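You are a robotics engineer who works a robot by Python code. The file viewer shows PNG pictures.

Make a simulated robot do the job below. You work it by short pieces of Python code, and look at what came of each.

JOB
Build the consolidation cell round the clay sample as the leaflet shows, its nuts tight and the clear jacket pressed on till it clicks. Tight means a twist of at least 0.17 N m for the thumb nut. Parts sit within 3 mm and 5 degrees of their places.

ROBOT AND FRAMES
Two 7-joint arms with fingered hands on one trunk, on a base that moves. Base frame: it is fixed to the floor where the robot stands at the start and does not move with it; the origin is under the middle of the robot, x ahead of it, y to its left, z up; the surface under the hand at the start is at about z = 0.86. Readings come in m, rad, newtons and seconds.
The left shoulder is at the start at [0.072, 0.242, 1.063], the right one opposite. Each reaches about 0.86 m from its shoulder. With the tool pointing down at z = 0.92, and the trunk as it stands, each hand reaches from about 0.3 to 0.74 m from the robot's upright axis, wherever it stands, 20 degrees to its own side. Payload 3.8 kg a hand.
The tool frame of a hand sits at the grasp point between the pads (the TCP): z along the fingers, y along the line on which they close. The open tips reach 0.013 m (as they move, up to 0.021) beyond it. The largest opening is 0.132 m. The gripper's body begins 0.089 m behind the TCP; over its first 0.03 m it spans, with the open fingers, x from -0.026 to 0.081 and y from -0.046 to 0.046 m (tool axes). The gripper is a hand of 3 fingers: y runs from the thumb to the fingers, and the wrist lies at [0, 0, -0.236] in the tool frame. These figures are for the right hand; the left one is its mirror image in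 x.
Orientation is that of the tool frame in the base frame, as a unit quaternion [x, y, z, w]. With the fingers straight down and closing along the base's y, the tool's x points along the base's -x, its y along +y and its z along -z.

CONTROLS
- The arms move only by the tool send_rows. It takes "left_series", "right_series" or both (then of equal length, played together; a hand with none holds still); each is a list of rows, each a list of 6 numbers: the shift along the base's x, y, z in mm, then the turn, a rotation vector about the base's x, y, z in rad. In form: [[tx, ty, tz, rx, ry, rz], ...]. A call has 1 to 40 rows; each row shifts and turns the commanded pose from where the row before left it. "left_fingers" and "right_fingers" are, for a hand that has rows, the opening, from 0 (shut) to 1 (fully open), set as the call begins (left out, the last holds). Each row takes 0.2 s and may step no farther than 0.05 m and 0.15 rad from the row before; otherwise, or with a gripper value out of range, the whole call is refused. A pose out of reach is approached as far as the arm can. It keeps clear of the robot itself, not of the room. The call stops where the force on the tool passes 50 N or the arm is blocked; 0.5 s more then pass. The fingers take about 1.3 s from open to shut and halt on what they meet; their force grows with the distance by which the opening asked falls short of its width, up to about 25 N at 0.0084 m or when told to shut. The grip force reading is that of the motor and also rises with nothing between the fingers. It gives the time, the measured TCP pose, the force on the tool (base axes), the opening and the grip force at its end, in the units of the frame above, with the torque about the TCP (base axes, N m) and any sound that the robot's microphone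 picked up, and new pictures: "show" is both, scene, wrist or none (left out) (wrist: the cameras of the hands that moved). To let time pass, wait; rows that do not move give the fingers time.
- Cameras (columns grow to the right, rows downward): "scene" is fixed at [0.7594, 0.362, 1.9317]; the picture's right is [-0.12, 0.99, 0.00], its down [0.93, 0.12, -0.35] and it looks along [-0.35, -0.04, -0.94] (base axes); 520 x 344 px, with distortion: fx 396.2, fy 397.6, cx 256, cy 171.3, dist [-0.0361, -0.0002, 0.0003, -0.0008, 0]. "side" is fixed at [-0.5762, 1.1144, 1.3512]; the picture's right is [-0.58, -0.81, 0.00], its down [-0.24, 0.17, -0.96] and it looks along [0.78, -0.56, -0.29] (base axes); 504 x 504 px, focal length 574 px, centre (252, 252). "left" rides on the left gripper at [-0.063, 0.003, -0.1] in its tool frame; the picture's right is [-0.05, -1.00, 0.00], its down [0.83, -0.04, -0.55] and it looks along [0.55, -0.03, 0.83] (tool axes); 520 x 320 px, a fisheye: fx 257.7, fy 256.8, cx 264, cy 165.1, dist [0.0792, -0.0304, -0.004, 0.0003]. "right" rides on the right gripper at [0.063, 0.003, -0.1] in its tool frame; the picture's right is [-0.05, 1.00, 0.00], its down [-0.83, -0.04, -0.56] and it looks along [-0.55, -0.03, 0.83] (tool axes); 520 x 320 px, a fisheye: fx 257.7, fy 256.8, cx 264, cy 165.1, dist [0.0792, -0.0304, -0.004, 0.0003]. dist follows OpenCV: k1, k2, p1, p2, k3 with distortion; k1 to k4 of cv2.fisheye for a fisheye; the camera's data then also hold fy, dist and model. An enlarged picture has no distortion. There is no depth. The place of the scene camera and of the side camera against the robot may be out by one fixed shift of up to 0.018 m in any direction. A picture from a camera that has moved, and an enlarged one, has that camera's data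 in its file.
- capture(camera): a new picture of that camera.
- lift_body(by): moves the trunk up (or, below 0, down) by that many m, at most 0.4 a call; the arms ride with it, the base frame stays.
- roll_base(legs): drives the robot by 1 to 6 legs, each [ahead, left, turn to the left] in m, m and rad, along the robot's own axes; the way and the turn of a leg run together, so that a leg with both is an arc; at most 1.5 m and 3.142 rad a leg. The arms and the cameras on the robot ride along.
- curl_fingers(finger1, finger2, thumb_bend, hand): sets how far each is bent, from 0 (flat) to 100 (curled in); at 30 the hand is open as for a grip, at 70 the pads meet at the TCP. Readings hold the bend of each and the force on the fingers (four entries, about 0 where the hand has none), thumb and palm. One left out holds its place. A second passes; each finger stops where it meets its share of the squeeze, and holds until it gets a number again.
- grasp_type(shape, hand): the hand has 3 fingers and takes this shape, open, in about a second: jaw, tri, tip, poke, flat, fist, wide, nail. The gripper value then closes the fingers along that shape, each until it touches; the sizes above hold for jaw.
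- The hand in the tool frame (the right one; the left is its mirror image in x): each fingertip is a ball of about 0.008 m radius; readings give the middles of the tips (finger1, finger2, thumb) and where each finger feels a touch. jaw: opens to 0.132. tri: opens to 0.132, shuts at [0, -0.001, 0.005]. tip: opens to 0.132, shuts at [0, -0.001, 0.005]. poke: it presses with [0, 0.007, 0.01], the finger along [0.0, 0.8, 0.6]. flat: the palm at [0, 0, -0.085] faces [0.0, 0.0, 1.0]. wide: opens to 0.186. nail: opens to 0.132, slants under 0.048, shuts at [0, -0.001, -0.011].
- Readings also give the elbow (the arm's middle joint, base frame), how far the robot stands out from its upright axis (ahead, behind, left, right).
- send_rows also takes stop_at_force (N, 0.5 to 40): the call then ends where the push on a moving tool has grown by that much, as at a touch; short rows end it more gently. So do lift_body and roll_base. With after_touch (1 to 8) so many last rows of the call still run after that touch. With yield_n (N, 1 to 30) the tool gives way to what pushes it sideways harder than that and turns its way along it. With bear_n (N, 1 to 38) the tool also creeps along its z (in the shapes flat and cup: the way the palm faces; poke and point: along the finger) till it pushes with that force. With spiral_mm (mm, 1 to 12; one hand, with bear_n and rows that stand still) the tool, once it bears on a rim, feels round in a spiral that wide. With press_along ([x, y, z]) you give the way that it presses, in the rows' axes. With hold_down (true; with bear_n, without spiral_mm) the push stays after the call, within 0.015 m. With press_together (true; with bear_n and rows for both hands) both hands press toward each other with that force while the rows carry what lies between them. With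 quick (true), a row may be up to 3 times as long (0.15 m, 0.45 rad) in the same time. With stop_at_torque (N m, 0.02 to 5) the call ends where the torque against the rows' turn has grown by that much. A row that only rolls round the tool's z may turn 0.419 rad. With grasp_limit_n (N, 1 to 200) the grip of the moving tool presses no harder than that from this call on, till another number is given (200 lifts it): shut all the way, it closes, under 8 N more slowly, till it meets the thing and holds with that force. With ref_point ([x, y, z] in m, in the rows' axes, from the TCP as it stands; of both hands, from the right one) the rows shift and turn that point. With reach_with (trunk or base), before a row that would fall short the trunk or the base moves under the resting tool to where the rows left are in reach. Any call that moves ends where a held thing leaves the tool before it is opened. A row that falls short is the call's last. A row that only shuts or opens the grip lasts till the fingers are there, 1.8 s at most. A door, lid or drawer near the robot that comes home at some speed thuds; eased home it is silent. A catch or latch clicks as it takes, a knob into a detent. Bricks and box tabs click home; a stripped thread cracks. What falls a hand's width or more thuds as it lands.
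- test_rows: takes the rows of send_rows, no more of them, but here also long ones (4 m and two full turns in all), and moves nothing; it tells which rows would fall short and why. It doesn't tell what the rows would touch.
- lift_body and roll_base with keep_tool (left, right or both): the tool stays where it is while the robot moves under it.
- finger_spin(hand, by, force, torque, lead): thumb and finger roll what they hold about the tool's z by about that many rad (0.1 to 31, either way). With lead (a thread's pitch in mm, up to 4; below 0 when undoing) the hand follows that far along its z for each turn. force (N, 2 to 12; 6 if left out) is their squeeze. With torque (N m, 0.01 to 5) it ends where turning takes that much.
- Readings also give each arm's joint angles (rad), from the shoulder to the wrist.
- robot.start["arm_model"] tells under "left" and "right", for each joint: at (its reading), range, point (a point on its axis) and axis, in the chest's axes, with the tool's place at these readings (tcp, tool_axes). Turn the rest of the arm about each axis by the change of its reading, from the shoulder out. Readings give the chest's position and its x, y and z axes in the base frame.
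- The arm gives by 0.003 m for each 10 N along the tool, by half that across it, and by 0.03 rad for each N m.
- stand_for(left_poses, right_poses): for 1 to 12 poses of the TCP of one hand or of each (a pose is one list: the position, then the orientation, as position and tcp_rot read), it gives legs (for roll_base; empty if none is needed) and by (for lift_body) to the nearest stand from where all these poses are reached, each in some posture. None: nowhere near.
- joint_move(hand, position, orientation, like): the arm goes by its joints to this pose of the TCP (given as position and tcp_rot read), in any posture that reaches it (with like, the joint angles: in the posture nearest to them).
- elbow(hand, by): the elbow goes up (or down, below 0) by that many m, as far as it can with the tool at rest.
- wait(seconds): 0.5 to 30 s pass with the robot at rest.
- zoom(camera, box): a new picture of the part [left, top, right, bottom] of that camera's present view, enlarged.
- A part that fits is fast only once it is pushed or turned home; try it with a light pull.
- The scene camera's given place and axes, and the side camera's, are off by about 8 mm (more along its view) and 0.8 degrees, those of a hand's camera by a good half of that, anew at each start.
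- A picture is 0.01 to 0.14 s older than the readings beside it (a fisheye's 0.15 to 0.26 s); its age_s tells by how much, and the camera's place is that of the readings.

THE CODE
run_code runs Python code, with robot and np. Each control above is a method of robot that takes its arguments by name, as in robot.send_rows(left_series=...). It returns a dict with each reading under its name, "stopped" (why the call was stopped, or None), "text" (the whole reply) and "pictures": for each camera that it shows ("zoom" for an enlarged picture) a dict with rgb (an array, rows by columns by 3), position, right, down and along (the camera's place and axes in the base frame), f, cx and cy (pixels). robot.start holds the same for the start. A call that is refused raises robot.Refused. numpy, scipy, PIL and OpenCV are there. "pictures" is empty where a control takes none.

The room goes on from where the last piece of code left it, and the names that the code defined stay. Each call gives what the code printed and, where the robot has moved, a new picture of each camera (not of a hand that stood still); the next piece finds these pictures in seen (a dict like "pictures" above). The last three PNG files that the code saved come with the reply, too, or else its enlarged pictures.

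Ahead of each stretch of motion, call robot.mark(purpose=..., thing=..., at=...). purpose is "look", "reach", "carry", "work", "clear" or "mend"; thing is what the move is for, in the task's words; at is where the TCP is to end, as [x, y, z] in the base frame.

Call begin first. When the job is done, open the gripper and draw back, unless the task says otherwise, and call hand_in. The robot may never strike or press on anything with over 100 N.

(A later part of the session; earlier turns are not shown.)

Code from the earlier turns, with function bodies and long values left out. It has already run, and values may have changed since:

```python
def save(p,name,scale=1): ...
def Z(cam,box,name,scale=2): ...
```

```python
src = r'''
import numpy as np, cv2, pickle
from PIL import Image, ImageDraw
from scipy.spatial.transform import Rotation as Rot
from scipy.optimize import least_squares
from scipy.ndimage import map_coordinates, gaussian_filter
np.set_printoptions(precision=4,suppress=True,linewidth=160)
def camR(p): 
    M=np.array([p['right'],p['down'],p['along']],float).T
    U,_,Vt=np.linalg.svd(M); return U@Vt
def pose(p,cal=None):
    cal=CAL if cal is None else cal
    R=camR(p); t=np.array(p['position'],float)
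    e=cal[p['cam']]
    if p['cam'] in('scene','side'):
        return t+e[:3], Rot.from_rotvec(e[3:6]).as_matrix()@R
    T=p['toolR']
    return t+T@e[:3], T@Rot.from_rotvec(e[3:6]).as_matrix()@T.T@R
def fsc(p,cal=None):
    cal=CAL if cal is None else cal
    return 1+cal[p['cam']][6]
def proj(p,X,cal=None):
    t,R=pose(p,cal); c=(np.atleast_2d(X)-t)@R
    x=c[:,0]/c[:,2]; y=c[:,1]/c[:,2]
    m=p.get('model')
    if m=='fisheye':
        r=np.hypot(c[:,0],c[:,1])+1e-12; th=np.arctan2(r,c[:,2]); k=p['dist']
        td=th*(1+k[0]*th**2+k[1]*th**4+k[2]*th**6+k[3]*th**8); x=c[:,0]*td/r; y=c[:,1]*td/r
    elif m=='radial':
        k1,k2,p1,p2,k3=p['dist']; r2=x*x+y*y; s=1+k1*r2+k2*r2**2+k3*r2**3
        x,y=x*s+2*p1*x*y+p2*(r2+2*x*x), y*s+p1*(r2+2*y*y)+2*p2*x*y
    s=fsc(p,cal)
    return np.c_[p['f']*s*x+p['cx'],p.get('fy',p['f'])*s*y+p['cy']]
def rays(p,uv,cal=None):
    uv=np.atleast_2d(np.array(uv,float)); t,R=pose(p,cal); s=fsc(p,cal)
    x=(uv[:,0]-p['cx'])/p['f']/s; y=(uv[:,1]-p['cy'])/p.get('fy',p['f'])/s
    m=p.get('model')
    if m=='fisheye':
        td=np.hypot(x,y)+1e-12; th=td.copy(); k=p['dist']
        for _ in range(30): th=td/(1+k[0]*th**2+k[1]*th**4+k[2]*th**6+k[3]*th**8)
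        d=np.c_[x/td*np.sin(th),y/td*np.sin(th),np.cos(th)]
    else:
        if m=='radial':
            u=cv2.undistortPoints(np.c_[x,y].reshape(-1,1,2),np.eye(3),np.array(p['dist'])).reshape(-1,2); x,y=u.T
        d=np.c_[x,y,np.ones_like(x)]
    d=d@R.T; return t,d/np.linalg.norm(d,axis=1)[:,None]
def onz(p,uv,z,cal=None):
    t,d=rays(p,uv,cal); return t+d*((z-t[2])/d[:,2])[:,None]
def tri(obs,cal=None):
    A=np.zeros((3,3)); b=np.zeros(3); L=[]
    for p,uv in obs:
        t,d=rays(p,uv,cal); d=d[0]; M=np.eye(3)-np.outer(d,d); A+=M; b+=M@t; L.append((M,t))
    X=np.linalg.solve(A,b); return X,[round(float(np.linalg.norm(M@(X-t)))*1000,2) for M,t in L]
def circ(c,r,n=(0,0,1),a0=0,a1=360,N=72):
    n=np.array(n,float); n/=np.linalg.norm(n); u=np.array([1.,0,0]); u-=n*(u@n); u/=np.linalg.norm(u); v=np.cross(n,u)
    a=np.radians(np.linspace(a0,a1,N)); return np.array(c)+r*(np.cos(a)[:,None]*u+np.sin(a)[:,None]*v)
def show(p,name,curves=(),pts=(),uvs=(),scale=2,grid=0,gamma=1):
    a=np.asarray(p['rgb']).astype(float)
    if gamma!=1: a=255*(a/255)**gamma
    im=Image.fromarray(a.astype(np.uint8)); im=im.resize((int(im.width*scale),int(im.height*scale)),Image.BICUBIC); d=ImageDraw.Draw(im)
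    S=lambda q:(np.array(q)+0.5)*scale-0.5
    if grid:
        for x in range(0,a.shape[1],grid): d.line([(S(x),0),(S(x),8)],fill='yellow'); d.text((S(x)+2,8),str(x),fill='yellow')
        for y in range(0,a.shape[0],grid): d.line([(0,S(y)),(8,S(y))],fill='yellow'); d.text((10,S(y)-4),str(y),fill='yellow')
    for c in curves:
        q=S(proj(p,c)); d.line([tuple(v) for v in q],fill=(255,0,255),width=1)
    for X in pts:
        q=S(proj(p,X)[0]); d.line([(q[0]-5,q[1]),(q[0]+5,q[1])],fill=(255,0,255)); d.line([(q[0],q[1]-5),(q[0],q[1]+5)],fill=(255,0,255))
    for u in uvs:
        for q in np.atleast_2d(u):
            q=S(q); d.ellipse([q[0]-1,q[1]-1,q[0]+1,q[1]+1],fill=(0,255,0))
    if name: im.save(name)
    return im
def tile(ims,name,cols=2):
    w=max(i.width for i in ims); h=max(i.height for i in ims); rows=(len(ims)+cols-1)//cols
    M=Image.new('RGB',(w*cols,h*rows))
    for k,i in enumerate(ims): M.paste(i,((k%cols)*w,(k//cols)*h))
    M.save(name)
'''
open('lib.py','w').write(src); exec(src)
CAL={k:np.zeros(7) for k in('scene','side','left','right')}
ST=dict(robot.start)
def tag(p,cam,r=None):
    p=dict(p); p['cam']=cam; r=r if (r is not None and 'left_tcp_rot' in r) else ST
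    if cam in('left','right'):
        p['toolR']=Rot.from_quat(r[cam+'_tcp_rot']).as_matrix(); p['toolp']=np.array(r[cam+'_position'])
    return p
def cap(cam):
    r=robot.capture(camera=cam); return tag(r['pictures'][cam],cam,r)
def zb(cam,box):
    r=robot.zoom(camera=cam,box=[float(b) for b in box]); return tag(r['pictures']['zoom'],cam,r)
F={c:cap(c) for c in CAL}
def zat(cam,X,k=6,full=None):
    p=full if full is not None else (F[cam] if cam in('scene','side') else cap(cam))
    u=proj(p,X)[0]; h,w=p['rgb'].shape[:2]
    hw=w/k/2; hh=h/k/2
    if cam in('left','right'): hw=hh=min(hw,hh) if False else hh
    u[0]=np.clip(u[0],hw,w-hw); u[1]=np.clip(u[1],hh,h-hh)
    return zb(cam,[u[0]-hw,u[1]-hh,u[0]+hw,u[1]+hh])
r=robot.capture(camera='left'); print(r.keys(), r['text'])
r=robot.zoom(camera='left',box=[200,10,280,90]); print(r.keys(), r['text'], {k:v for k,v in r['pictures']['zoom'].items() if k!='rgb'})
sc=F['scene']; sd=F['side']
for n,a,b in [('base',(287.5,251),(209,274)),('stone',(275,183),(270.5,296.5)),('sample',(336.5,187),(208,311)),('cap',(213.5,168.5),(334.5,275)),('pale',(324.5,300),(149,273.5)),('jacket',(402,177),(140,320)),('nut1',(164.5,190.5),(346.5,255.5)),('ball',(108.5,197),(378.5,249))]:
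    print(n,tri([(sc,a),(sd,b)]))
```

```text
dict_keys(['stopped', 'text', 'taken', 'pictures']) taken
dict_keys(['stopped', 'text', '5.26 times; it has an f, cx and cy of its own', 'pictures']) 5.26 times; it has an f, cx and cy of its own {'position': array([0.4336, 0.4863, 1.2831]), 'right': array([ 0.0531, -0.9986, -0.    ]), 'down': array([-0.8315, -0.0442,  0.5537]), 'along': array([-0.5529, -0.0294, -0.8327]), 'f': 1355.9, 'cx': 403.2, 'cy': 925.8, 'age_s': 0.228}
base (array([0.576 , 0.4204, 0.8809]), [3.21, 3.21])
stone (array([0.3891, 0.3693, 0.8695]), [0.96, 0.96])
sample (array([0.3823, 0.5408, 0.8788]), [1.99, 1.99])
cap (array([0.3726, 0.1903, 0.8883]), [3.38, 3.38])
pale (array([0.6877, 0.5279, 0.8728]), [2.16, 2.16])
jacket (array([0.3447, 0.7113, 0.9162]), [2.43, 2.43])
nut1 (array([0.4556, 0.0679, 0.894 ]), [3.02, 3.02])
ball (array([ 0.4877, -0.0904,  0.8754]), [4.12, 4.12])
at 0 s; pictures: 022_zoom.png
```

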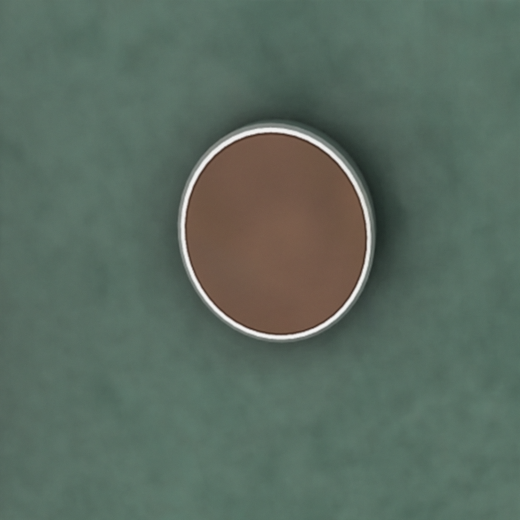

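```python
P0=dict(base=(0.576,0.4204,0.881),stone=(0.389,0.369,0.869),sample=(0.382,0.541,0.875),cap=(0.373,0.19,0.875),pale=(0.688,0.528,0.87),jacket=(0.345,0.711,0.89),nuts=(0.462,0.04,0.88),ball=(0.482,-0.065,0.88))
P0['blue']=onz(sc,(412,251),0.88)[0]; P0['red']=onz(sc,(371,267),0.88)[0]
print(P0['blue'],P0['red'])
print('table',onz(sc,[(57,176),(402,115),(470,309),(60,343)],0.86))
print('leaflet',onz(sc,[(243,227),(244,300),(84,307),(90,234)],0.86))
I0={}
for n,X in P0.items():
    I0[n,'scene']=zat('scene',X,6 if n not in('jacket','base') else 5)
    I0[n,'side']=zat('side',X,6 if n not in('jacket',) else 5)
for n in('stone','sample','cap','nuts'): I0[n,'left']=zat('left',P0[n],4,F['left'])
I0['jacket','left']=zat('left',P0['jacket'],2.6,F['left'])
for n in('stone','cap','nuts','ball','base'): I0[n,'right']=zat('right',P0[n],4,F['right'])
tile([show(I0[n,'scene'],None,grid=50,scale=1.5) for n in('base','blue','red','jacket')],'a.png')
tile([show(I0[n,'scene'],None,grid=50,scale=1.5) for n in('cap','nuts','ball','stone')],'b.png')
tile([show(I0[k],None,grid=50,scale=1) for k in I0 if k[1] in('left','right')],'c.png',4)
```

```text
[0.5376 0.7521 0.88  ] [0.5923 0.6442 0.88  ]
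table [[ 0.4438 -0.2594  0.86  ]
 [ 0.119   0.7346  0.86  ]
 [ 0.6662  0.9102  0.86  ]
 [ 0.8759 -0.1205  0.86  ]]
leaflet [[ 0.524   0.2966  0.86  ]
 [ 0.7132  0.3251  0.86  ]
 [ 0.7836 -0.0828  0.86  ]
 [ 0.5962 -0.1176  0.86  ]]
at 0 s; pictures: a.png, b.png
```

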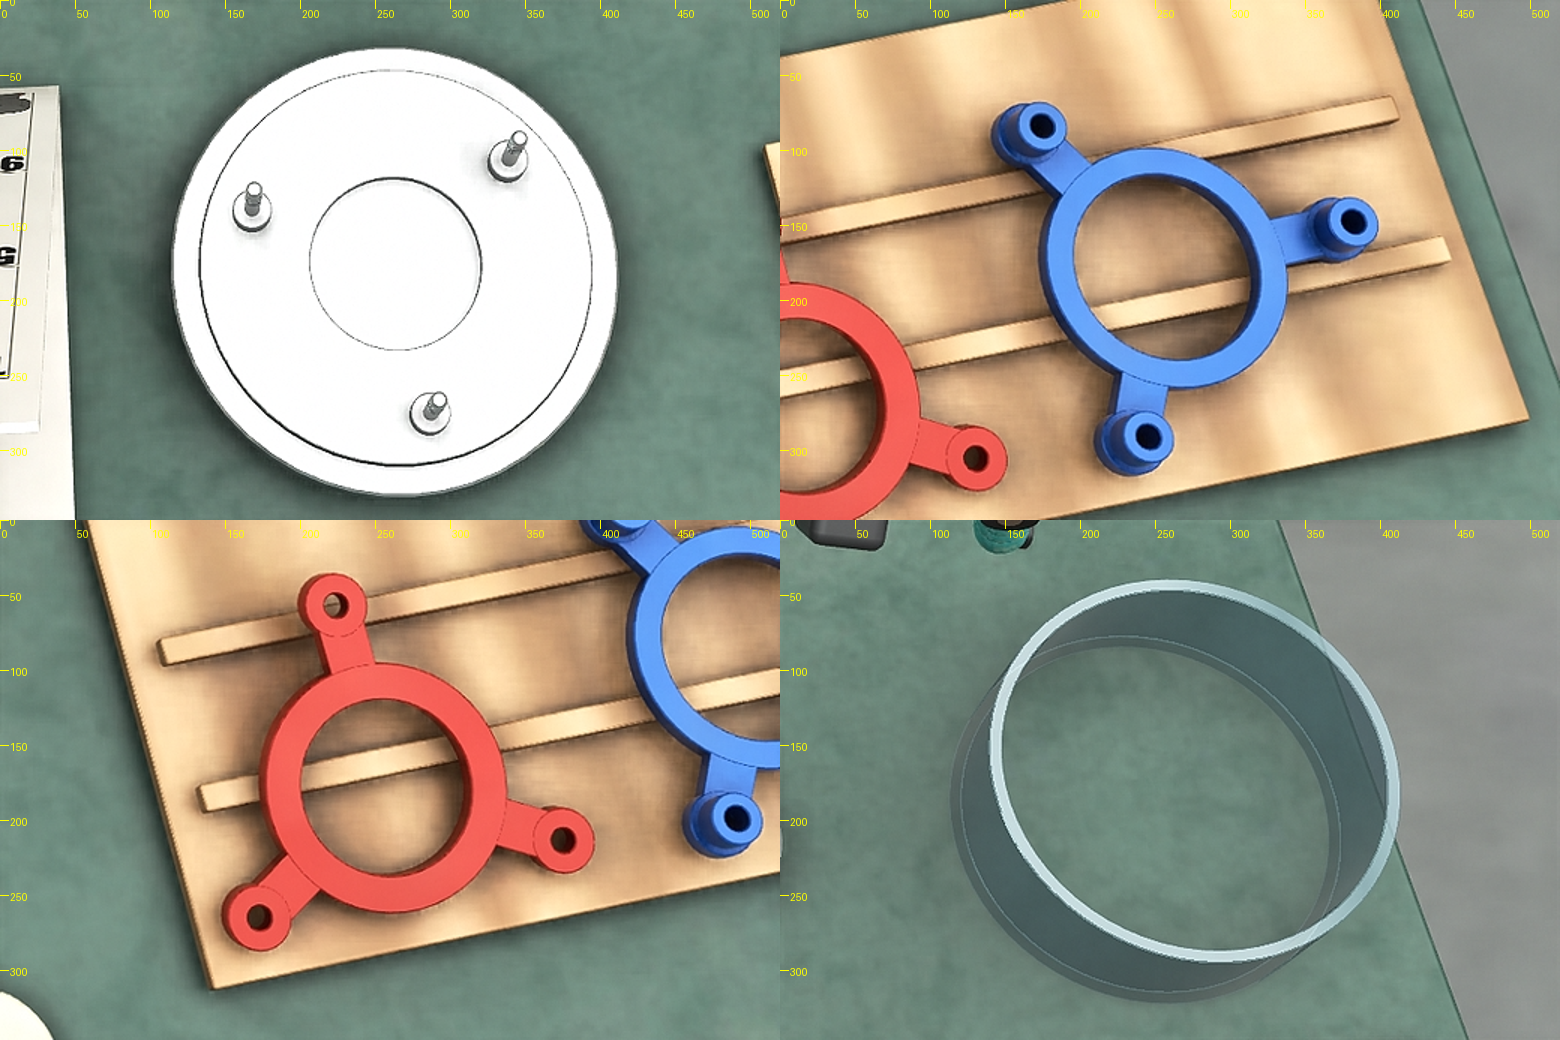

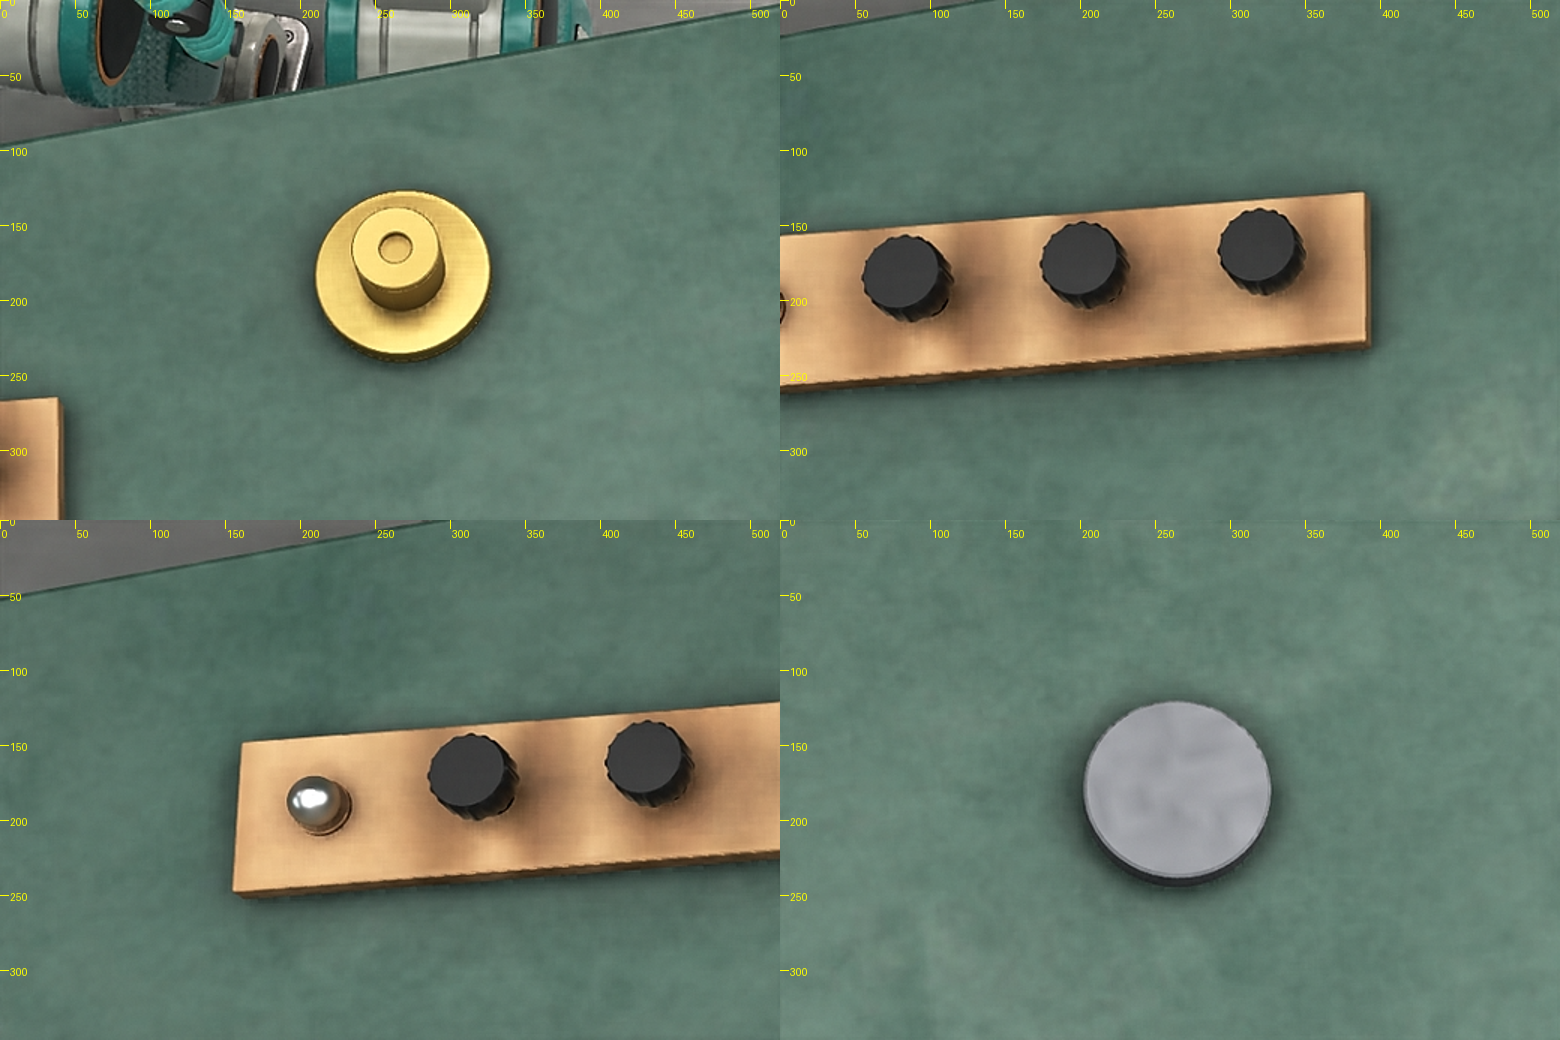

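View /workdir/runs/start0/c.png

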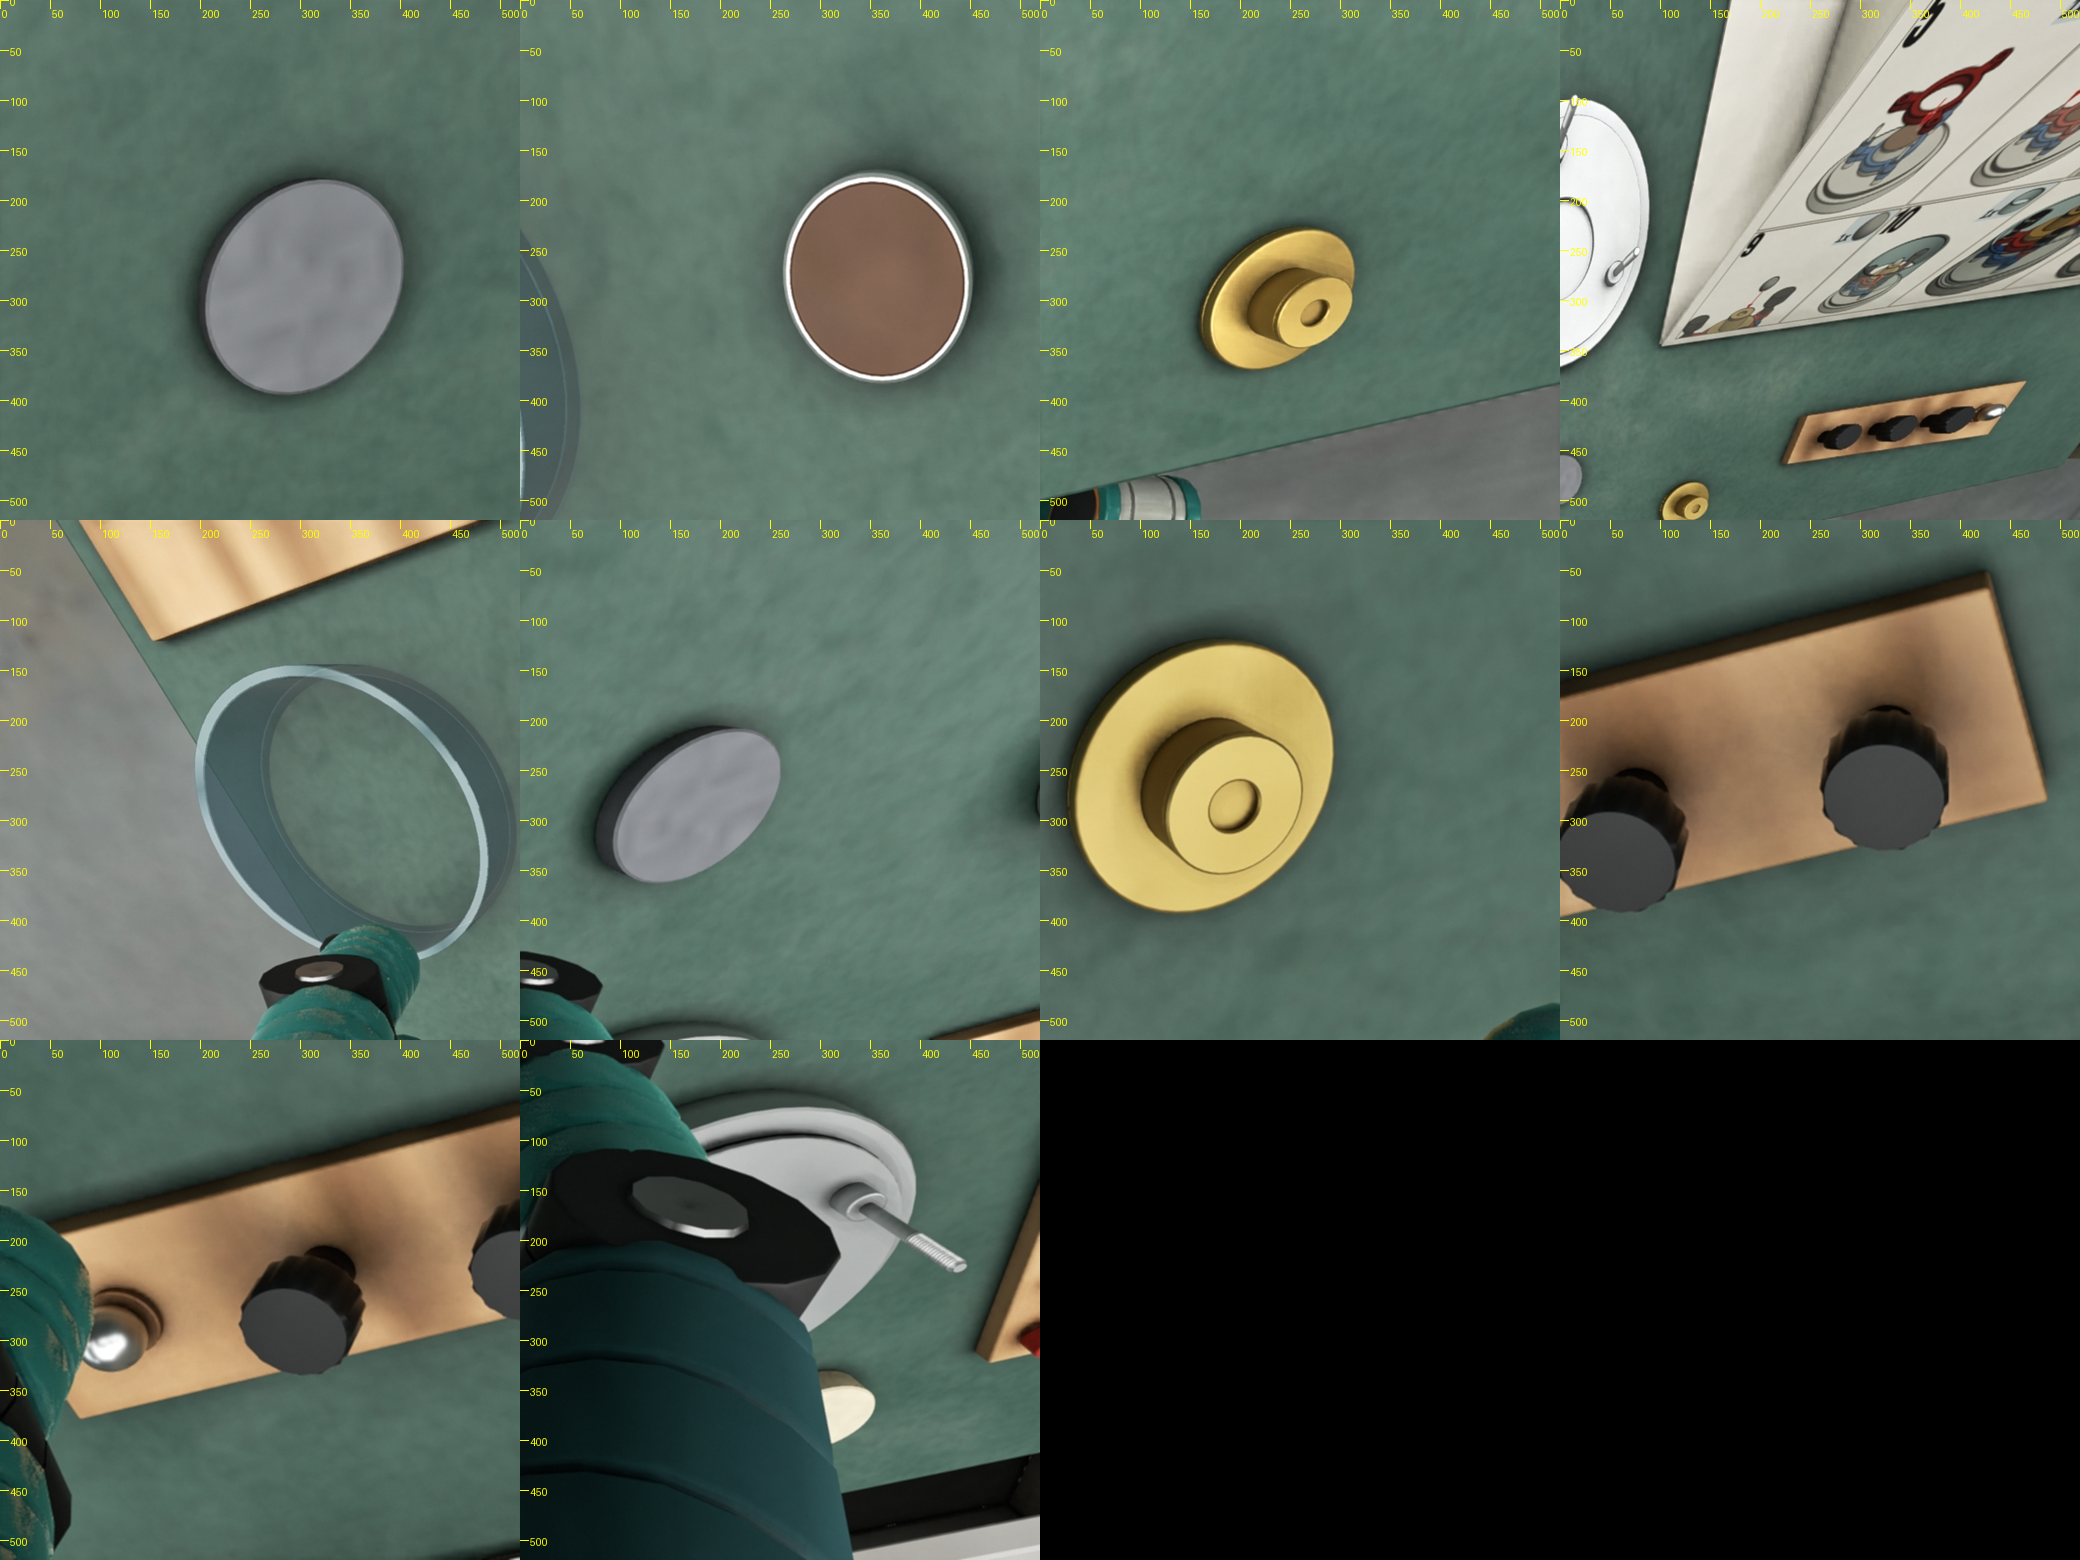

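```python
tile([show(I0[n,'side'],None,grid=50,scale=1.5) for n in('base','blue','red','jacket')],'a.png')
tile([show(I0[n,'side'],None,grid=50,scale=1.5) for n in('cap','ball','stone','sample')],'b.png')
```

```text
at 0 s; pictures: a.png, b.png
```

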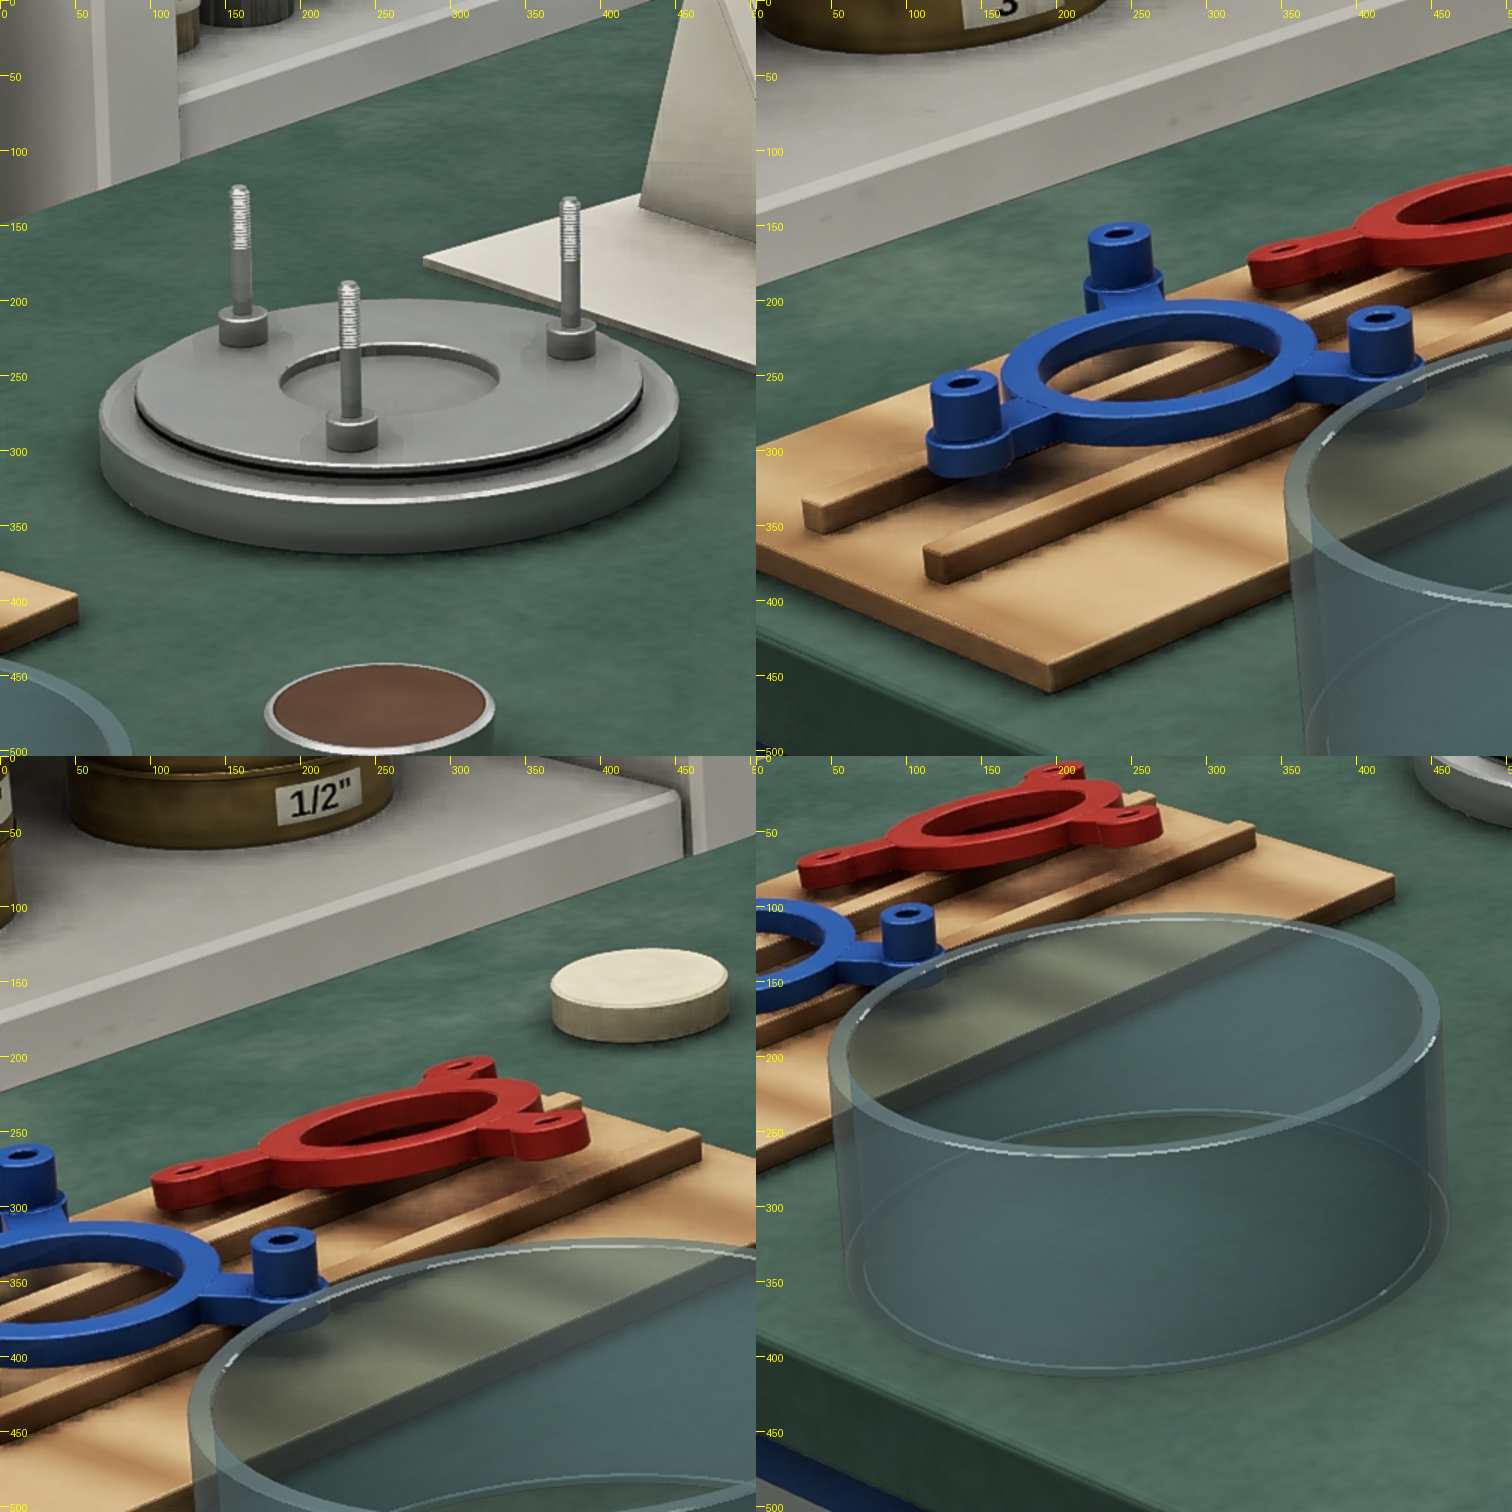

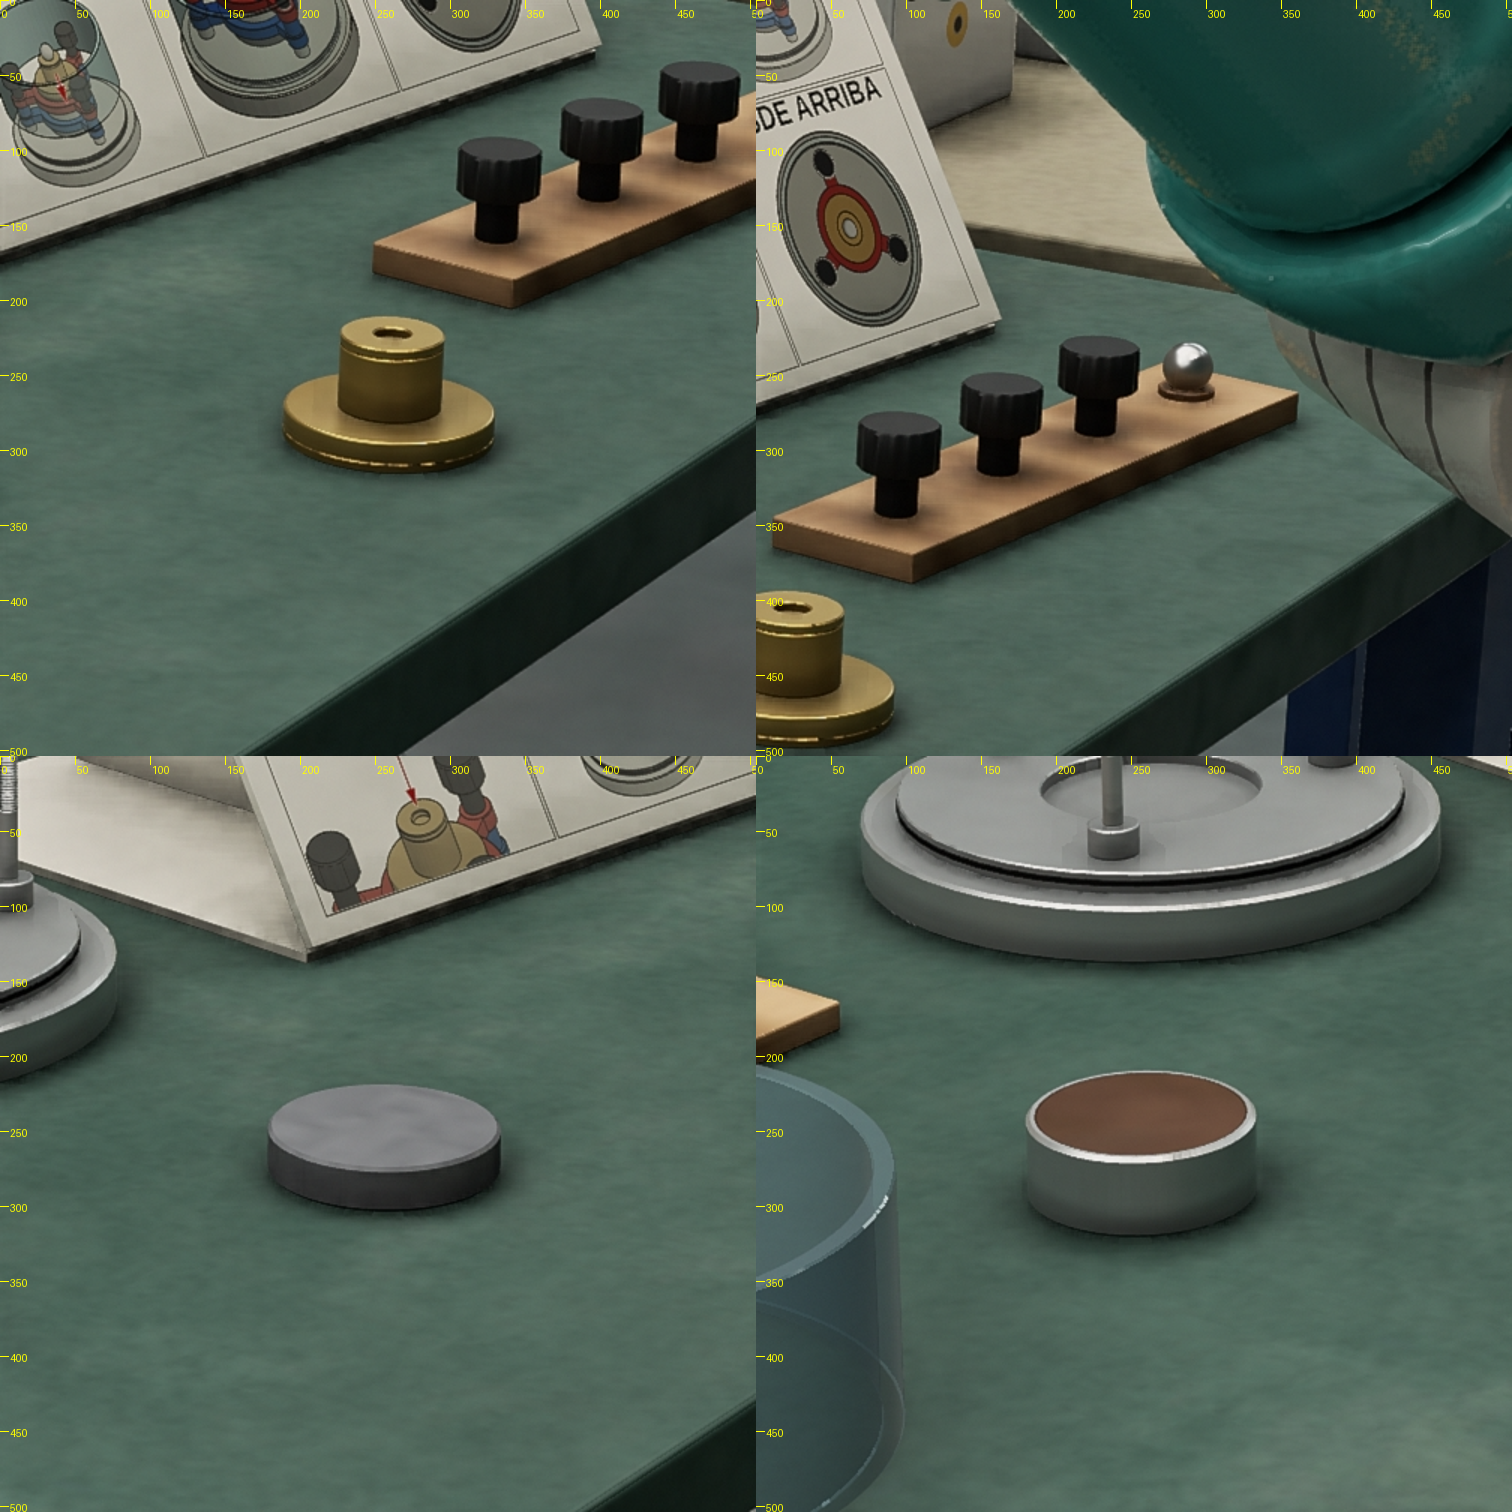

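```python
import pprint
pprint.pprint(robot.start['arm_model'],width=170)
def D(x,y,ox=0,oy=0,s=1.5): return ((x-ox+0.5)/s-0.5,(y-oy+0.5)/s-0.5)
PO=[] # (name,pic,uv,sigma)
def po(n,k,uv,s=1.0): PO.append((n,I0[k] if isinstance(k,tuple) else k,np.array(uv,float),s))
for n,a,b in [('sA',(254,189),(570,199.5)),('sB',(519,138),(349,283.5)),('sC',(439,399),(239,187.5))]:
    po(n,('base','scene'),D(*a)); po(n,('base','side'),D(*b))
po('sB',('base','right'),(440,226),2)
for n,a,b in [('b1',(1042,125),(1380,317)),('b2',(1353,221),(961,382)),('b3',(1148,435),(1119,233))]:
    po(n,('blue','scene'),D(*a,780)); po(n,('blue','side'),D(*b,756))
for n,a,b in [('r1',(335,605),(545,1121)),('r2',(563,840),(188,1170)),('r3',(259,916),(461,1067))]:
    po(n,('red','scene'),D(*a,0,520)); po(n,('red','side'),D(*b,0,756))
po('cap',('cap','scene'),D(395,247)); po('cap',('cap','side'),D(392,332)); po('cap',('cap','left'),(275,312)); po('cap',('cap','right'),(194,285),1.5)
po('n1',('nuts','scene'),D(1256,244,780)); po('n1',('ball','side'),D(899,424,756)); po('n1',('nuts','right'),(324,277),1.5)
po('n2',('nuts','scene'),D(1079,257,780)); po('n2',('ball','side'),D(1001,385,756)); po('n2',('nuts','right'),(57,341),2)
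po('n3',('nuts','scene'),D(901,271,780)); po('n3',('ball','side'),D(1099,348,756)); po('n3',('ball','right'),(293,291),1.5)
po('ball',('ball','scene'),D(313,801,0,520)); po('ball',('ball','side'),D(1188,367,756))
po('stone',('stone','scene'),D(1177,789,780,520)); po('stone',('stone','side'),D(384,1126,0,756)); po('stone',('stone','left'),(304,286),1.5); po('stone',('stone','right'),(177,286),2)
po('sample',('sample','side'),D(1140.5,1113,756,756)); po('sample',('sample','left'),(357,279))
po('nb1',('nuts','scene'),D(1365,193,780)); po('nb1',('ball','side'),D(912,554,756)); po('nb1',('nuts','right'),(428,67),2)
po('nb2',('nuts','scene'),D(1365,341,780)); po('nb2',('ball','side'),D(773,518,756)); po('nb2',('nuts','right'),(486,280),2)
po('nb3',('ball','scene'),D(242,743,0,520)); po('nb3',('ball','side'),D(1298,393,756))
names=sorted({o[0] for o in PO})
X0={n:tri([(o[1],o[2]) for o in PO if o[0]==n]) for n in names}
for n in names: print(n,X0[n])
tile([show(I0[k],None,grid=50,scale=1.5) for k in [('sample','scene'),('pale','scene'),('pale','side')]],'a.png',3)
```

```text
{'left': {'at': [0.68312, 2.30174, 0.13334, 1.33832, -0.91543, 2.00992, -1.48091],
          'axis': [[0.0, -0.9553, -0.2955],
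                   [0.7756, -0.1865, 0.603],
                   [0.2637, -0.7722, -0.578],
                   [0.6715, 0.5771, -0.4647],
                   [-0.6131, 0.0806, -0.7859],
                   [0.0794, 0.996, 0.0403],
                   [-0.4507, -0.0002, 0.8927]],
          'point': [[0.02, 0.1739, 0.0],
                    [0.0329, 0.2416, 0.0044],
                    [0.0074, 0.3162, 0.0603],
                    [-0.0316, 0.4827, 0.2106],
                    [0.0144, 0.499, 0.2975],
                    [0.1385, 0.4827, 0.4565],
                    [0.1633, 0.4827, 0.4074]],
          'range': [[-1.15192, 2.96706], [-0.40143, 2.56563], [-2.56563, 2.56563], [0.03491, 2.51327], [-2.86234, 2.86234], [-2.00713, 2.00713], [-3.00197, 3.00197]],
          'slides': [False, False, False, False, False, False, False],
          'tcp': [0.245, 0.4827, 0.2455],
          'tool_axes': [[-0.8927, -0.0007, -0.4507], [-0.0007, 1.0, -0.0002], [0.4507, 0.0002, -0.8927]]},
 'right': {'at': [2.25147, 0.44907, -0.85888, 1.63694, 1.85371, -2.00992, 0.22881],
           'axis': [[0.0, -0.9553, 0.2955],
                    [0.6293, -0.2297, -0.7424],
                    [0.7685, 0.0419, 0.6384],
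                    [-0.5519, -0.4613, 0.6947],
                    [-0.3737, 0.8816, 0.2884],
                    [0.8699, 0.2252, 0.4388],
                    [0.4502, 0.0007, -0.8929]],
           'point': [[0.02, -0.1739, 0.0],
                     [0.0359, -0.2331, 0.0317],
                     [0.1102, -0.229, 0.0935],
                     [0.2741, -0.1934, 0.2474],
                     [0.2605, -0.1064, 0.2943],
                     [0.1849, 0.072, 0.3527],
                     [0.2096, 0.072, 0.3036]],
           'range': [[-1.15192, 2.96706], [-0.40143, 2.56563], [-2.56563, 2.56563], [0.03491, 2.51327], [-2.86234, 2.86234], [-2.00713, 2.00713], [-3.00197, 3.00197]],
           'slides': [False, False, False, False, False, False, False],
           'tcp': [0.2913, 0.0721, 0.1417],
           'tool_axes': [[-0.8929, 0.0017, -0.4502], [0.0012, 1.0, 0.0014], [0.4502, 0.0007, -0.8929]]}}
b1 (array([0.5045, 0.7071, 0.896 ]), [2.61, 2.61])
b2 (array([0.5223, 0.7986, 0.8963]), [2.35, 2.35])
b3 (array([0.5922, 0.7374, 0.8961]), [2.56, 2.56])
ball (array([ 0.4886, -0.0923,  0.8759]), [3.41, 3.41])
cap (array([0.3715, 0.183 , 0.8883]), [9.94, 3.15, 8.69, 6.19])
n1 (array([0.458 , 0.0608, 0.893 ]), [7.74, 1.46, 7.81])
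n2 (array([0.4686, 0.0075, 0.8938]), [8.08, 0.92, 8.53])
n3 (array([ 0.4792, -0.0459,  0.8946]), [8.41, 0.94, 9.21])
nb1 (array([0.4283, 0.0832, 0.8642]), [8.21, 2.21, 8.04])
nb2 (array([0.4768, 0.093 , 0.8643]), [7.94, 1.83, 7.47])
nb3 (array([ 0.4701, -0.1238,  0.8662]), [3.43, 3.43])
r1 (array([0.545 , 0.6221, 0.8934]), [2.15, 2.15])
r2 (array([0.6024, 0.6932, 0.8786]), [2.61, 2.61])
r3 (array([0.6346, 0.606 , 0.8773]), [2.83, 2.83])
sA (array([0.5643, 0.3676, 0.9253]), [2.64, 2.64])
sB (array([0.5357, 0.455 , 0.9231]), [3.38, 3.07, 2.88])
sC (array([0.6265, 0.4365, 0.9259]), [2.57, 2.57])
sample (array([0.389 , 0.5253, 0.8743]), [8.25, 8.25])
stone (array([0.3902, 0.3616, 0.8695]), [10.22, 3.76, 12.07, 5.82])
at 0 s; pictures: none, as the robot has not moved
```

```python
def tips(h,r=None):
    r=r or ST
    return np.array(r[h+'_position'])+np.array(r[h+'_fingertips'])@Rot.from_quat(r[h+'_tcp_rot']).as_matrix().T
def sph(p,c,r):
    t,_=pose(p); return circ(c,r,np.array(c)-t)
TL=tips('left'); TR=tips('right'); print(TL,TR)
ims=[]
for cam,X,T,nm in [('scene',TL[2],TL,'Lth'),('scene',TL[:2].mean(0),TL,'Lf'),('scene',TR[:2].mean(0),TR,'Rf'),('scene',TR[2],TR,'Rth')]:
    p=zat(cam,X,8); I0[nm,cam]=p; ims.append(show(p,None,curves=[sph(p,c,0.008) for c in T],grid=50,scale=1.5))
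tile(ims,'a.png')
ims=[]
for cam,X,T,nm in [('side',TL[2],TL,'Lth'),('side',TL[:2].mean(0),TL,'Lf'),('side',TR[:2].mean(0),TR,'Rf')]:
    p=zat(cam,X,8); I0[nm,cam]=p; ims.append(show(p,None,curves=[sph(p,c,0.008) for c in T],grid=50,scale=1))
tile(ims,'b.png',3)
ims=[]
for cam,X,T,nm in [('left',TL[2],TL,'Lth'),('left',TL[:2].mean(0),TL,'Lf'),('right',TR[:2].mean(0),TR,'Rf'),('right',TR[2],TR,'Rth')]:
    p=zat(cam,X,3.5,F[cam]); I0[nm,cam]=p; ims.append(show(p,None,curves=[sph(p,c,0.008) for c in T],grid=50,scale=1.3,gamma=0.7))
tile(ims,'c.png')
```

```text
[[0.3832 0.5587 1.179 ]
 [0.3588 0.5575 1.179 ]
 [0.3711 0.4092 1.1798]] [[ 0.3529  0.146   1.0633]
 [ 0.3764  0.1467  1.0627]
 [ 0.3638 -0.0032  1.065 ]]
at 0 s; pictures: a.png, b.png, c.png
```

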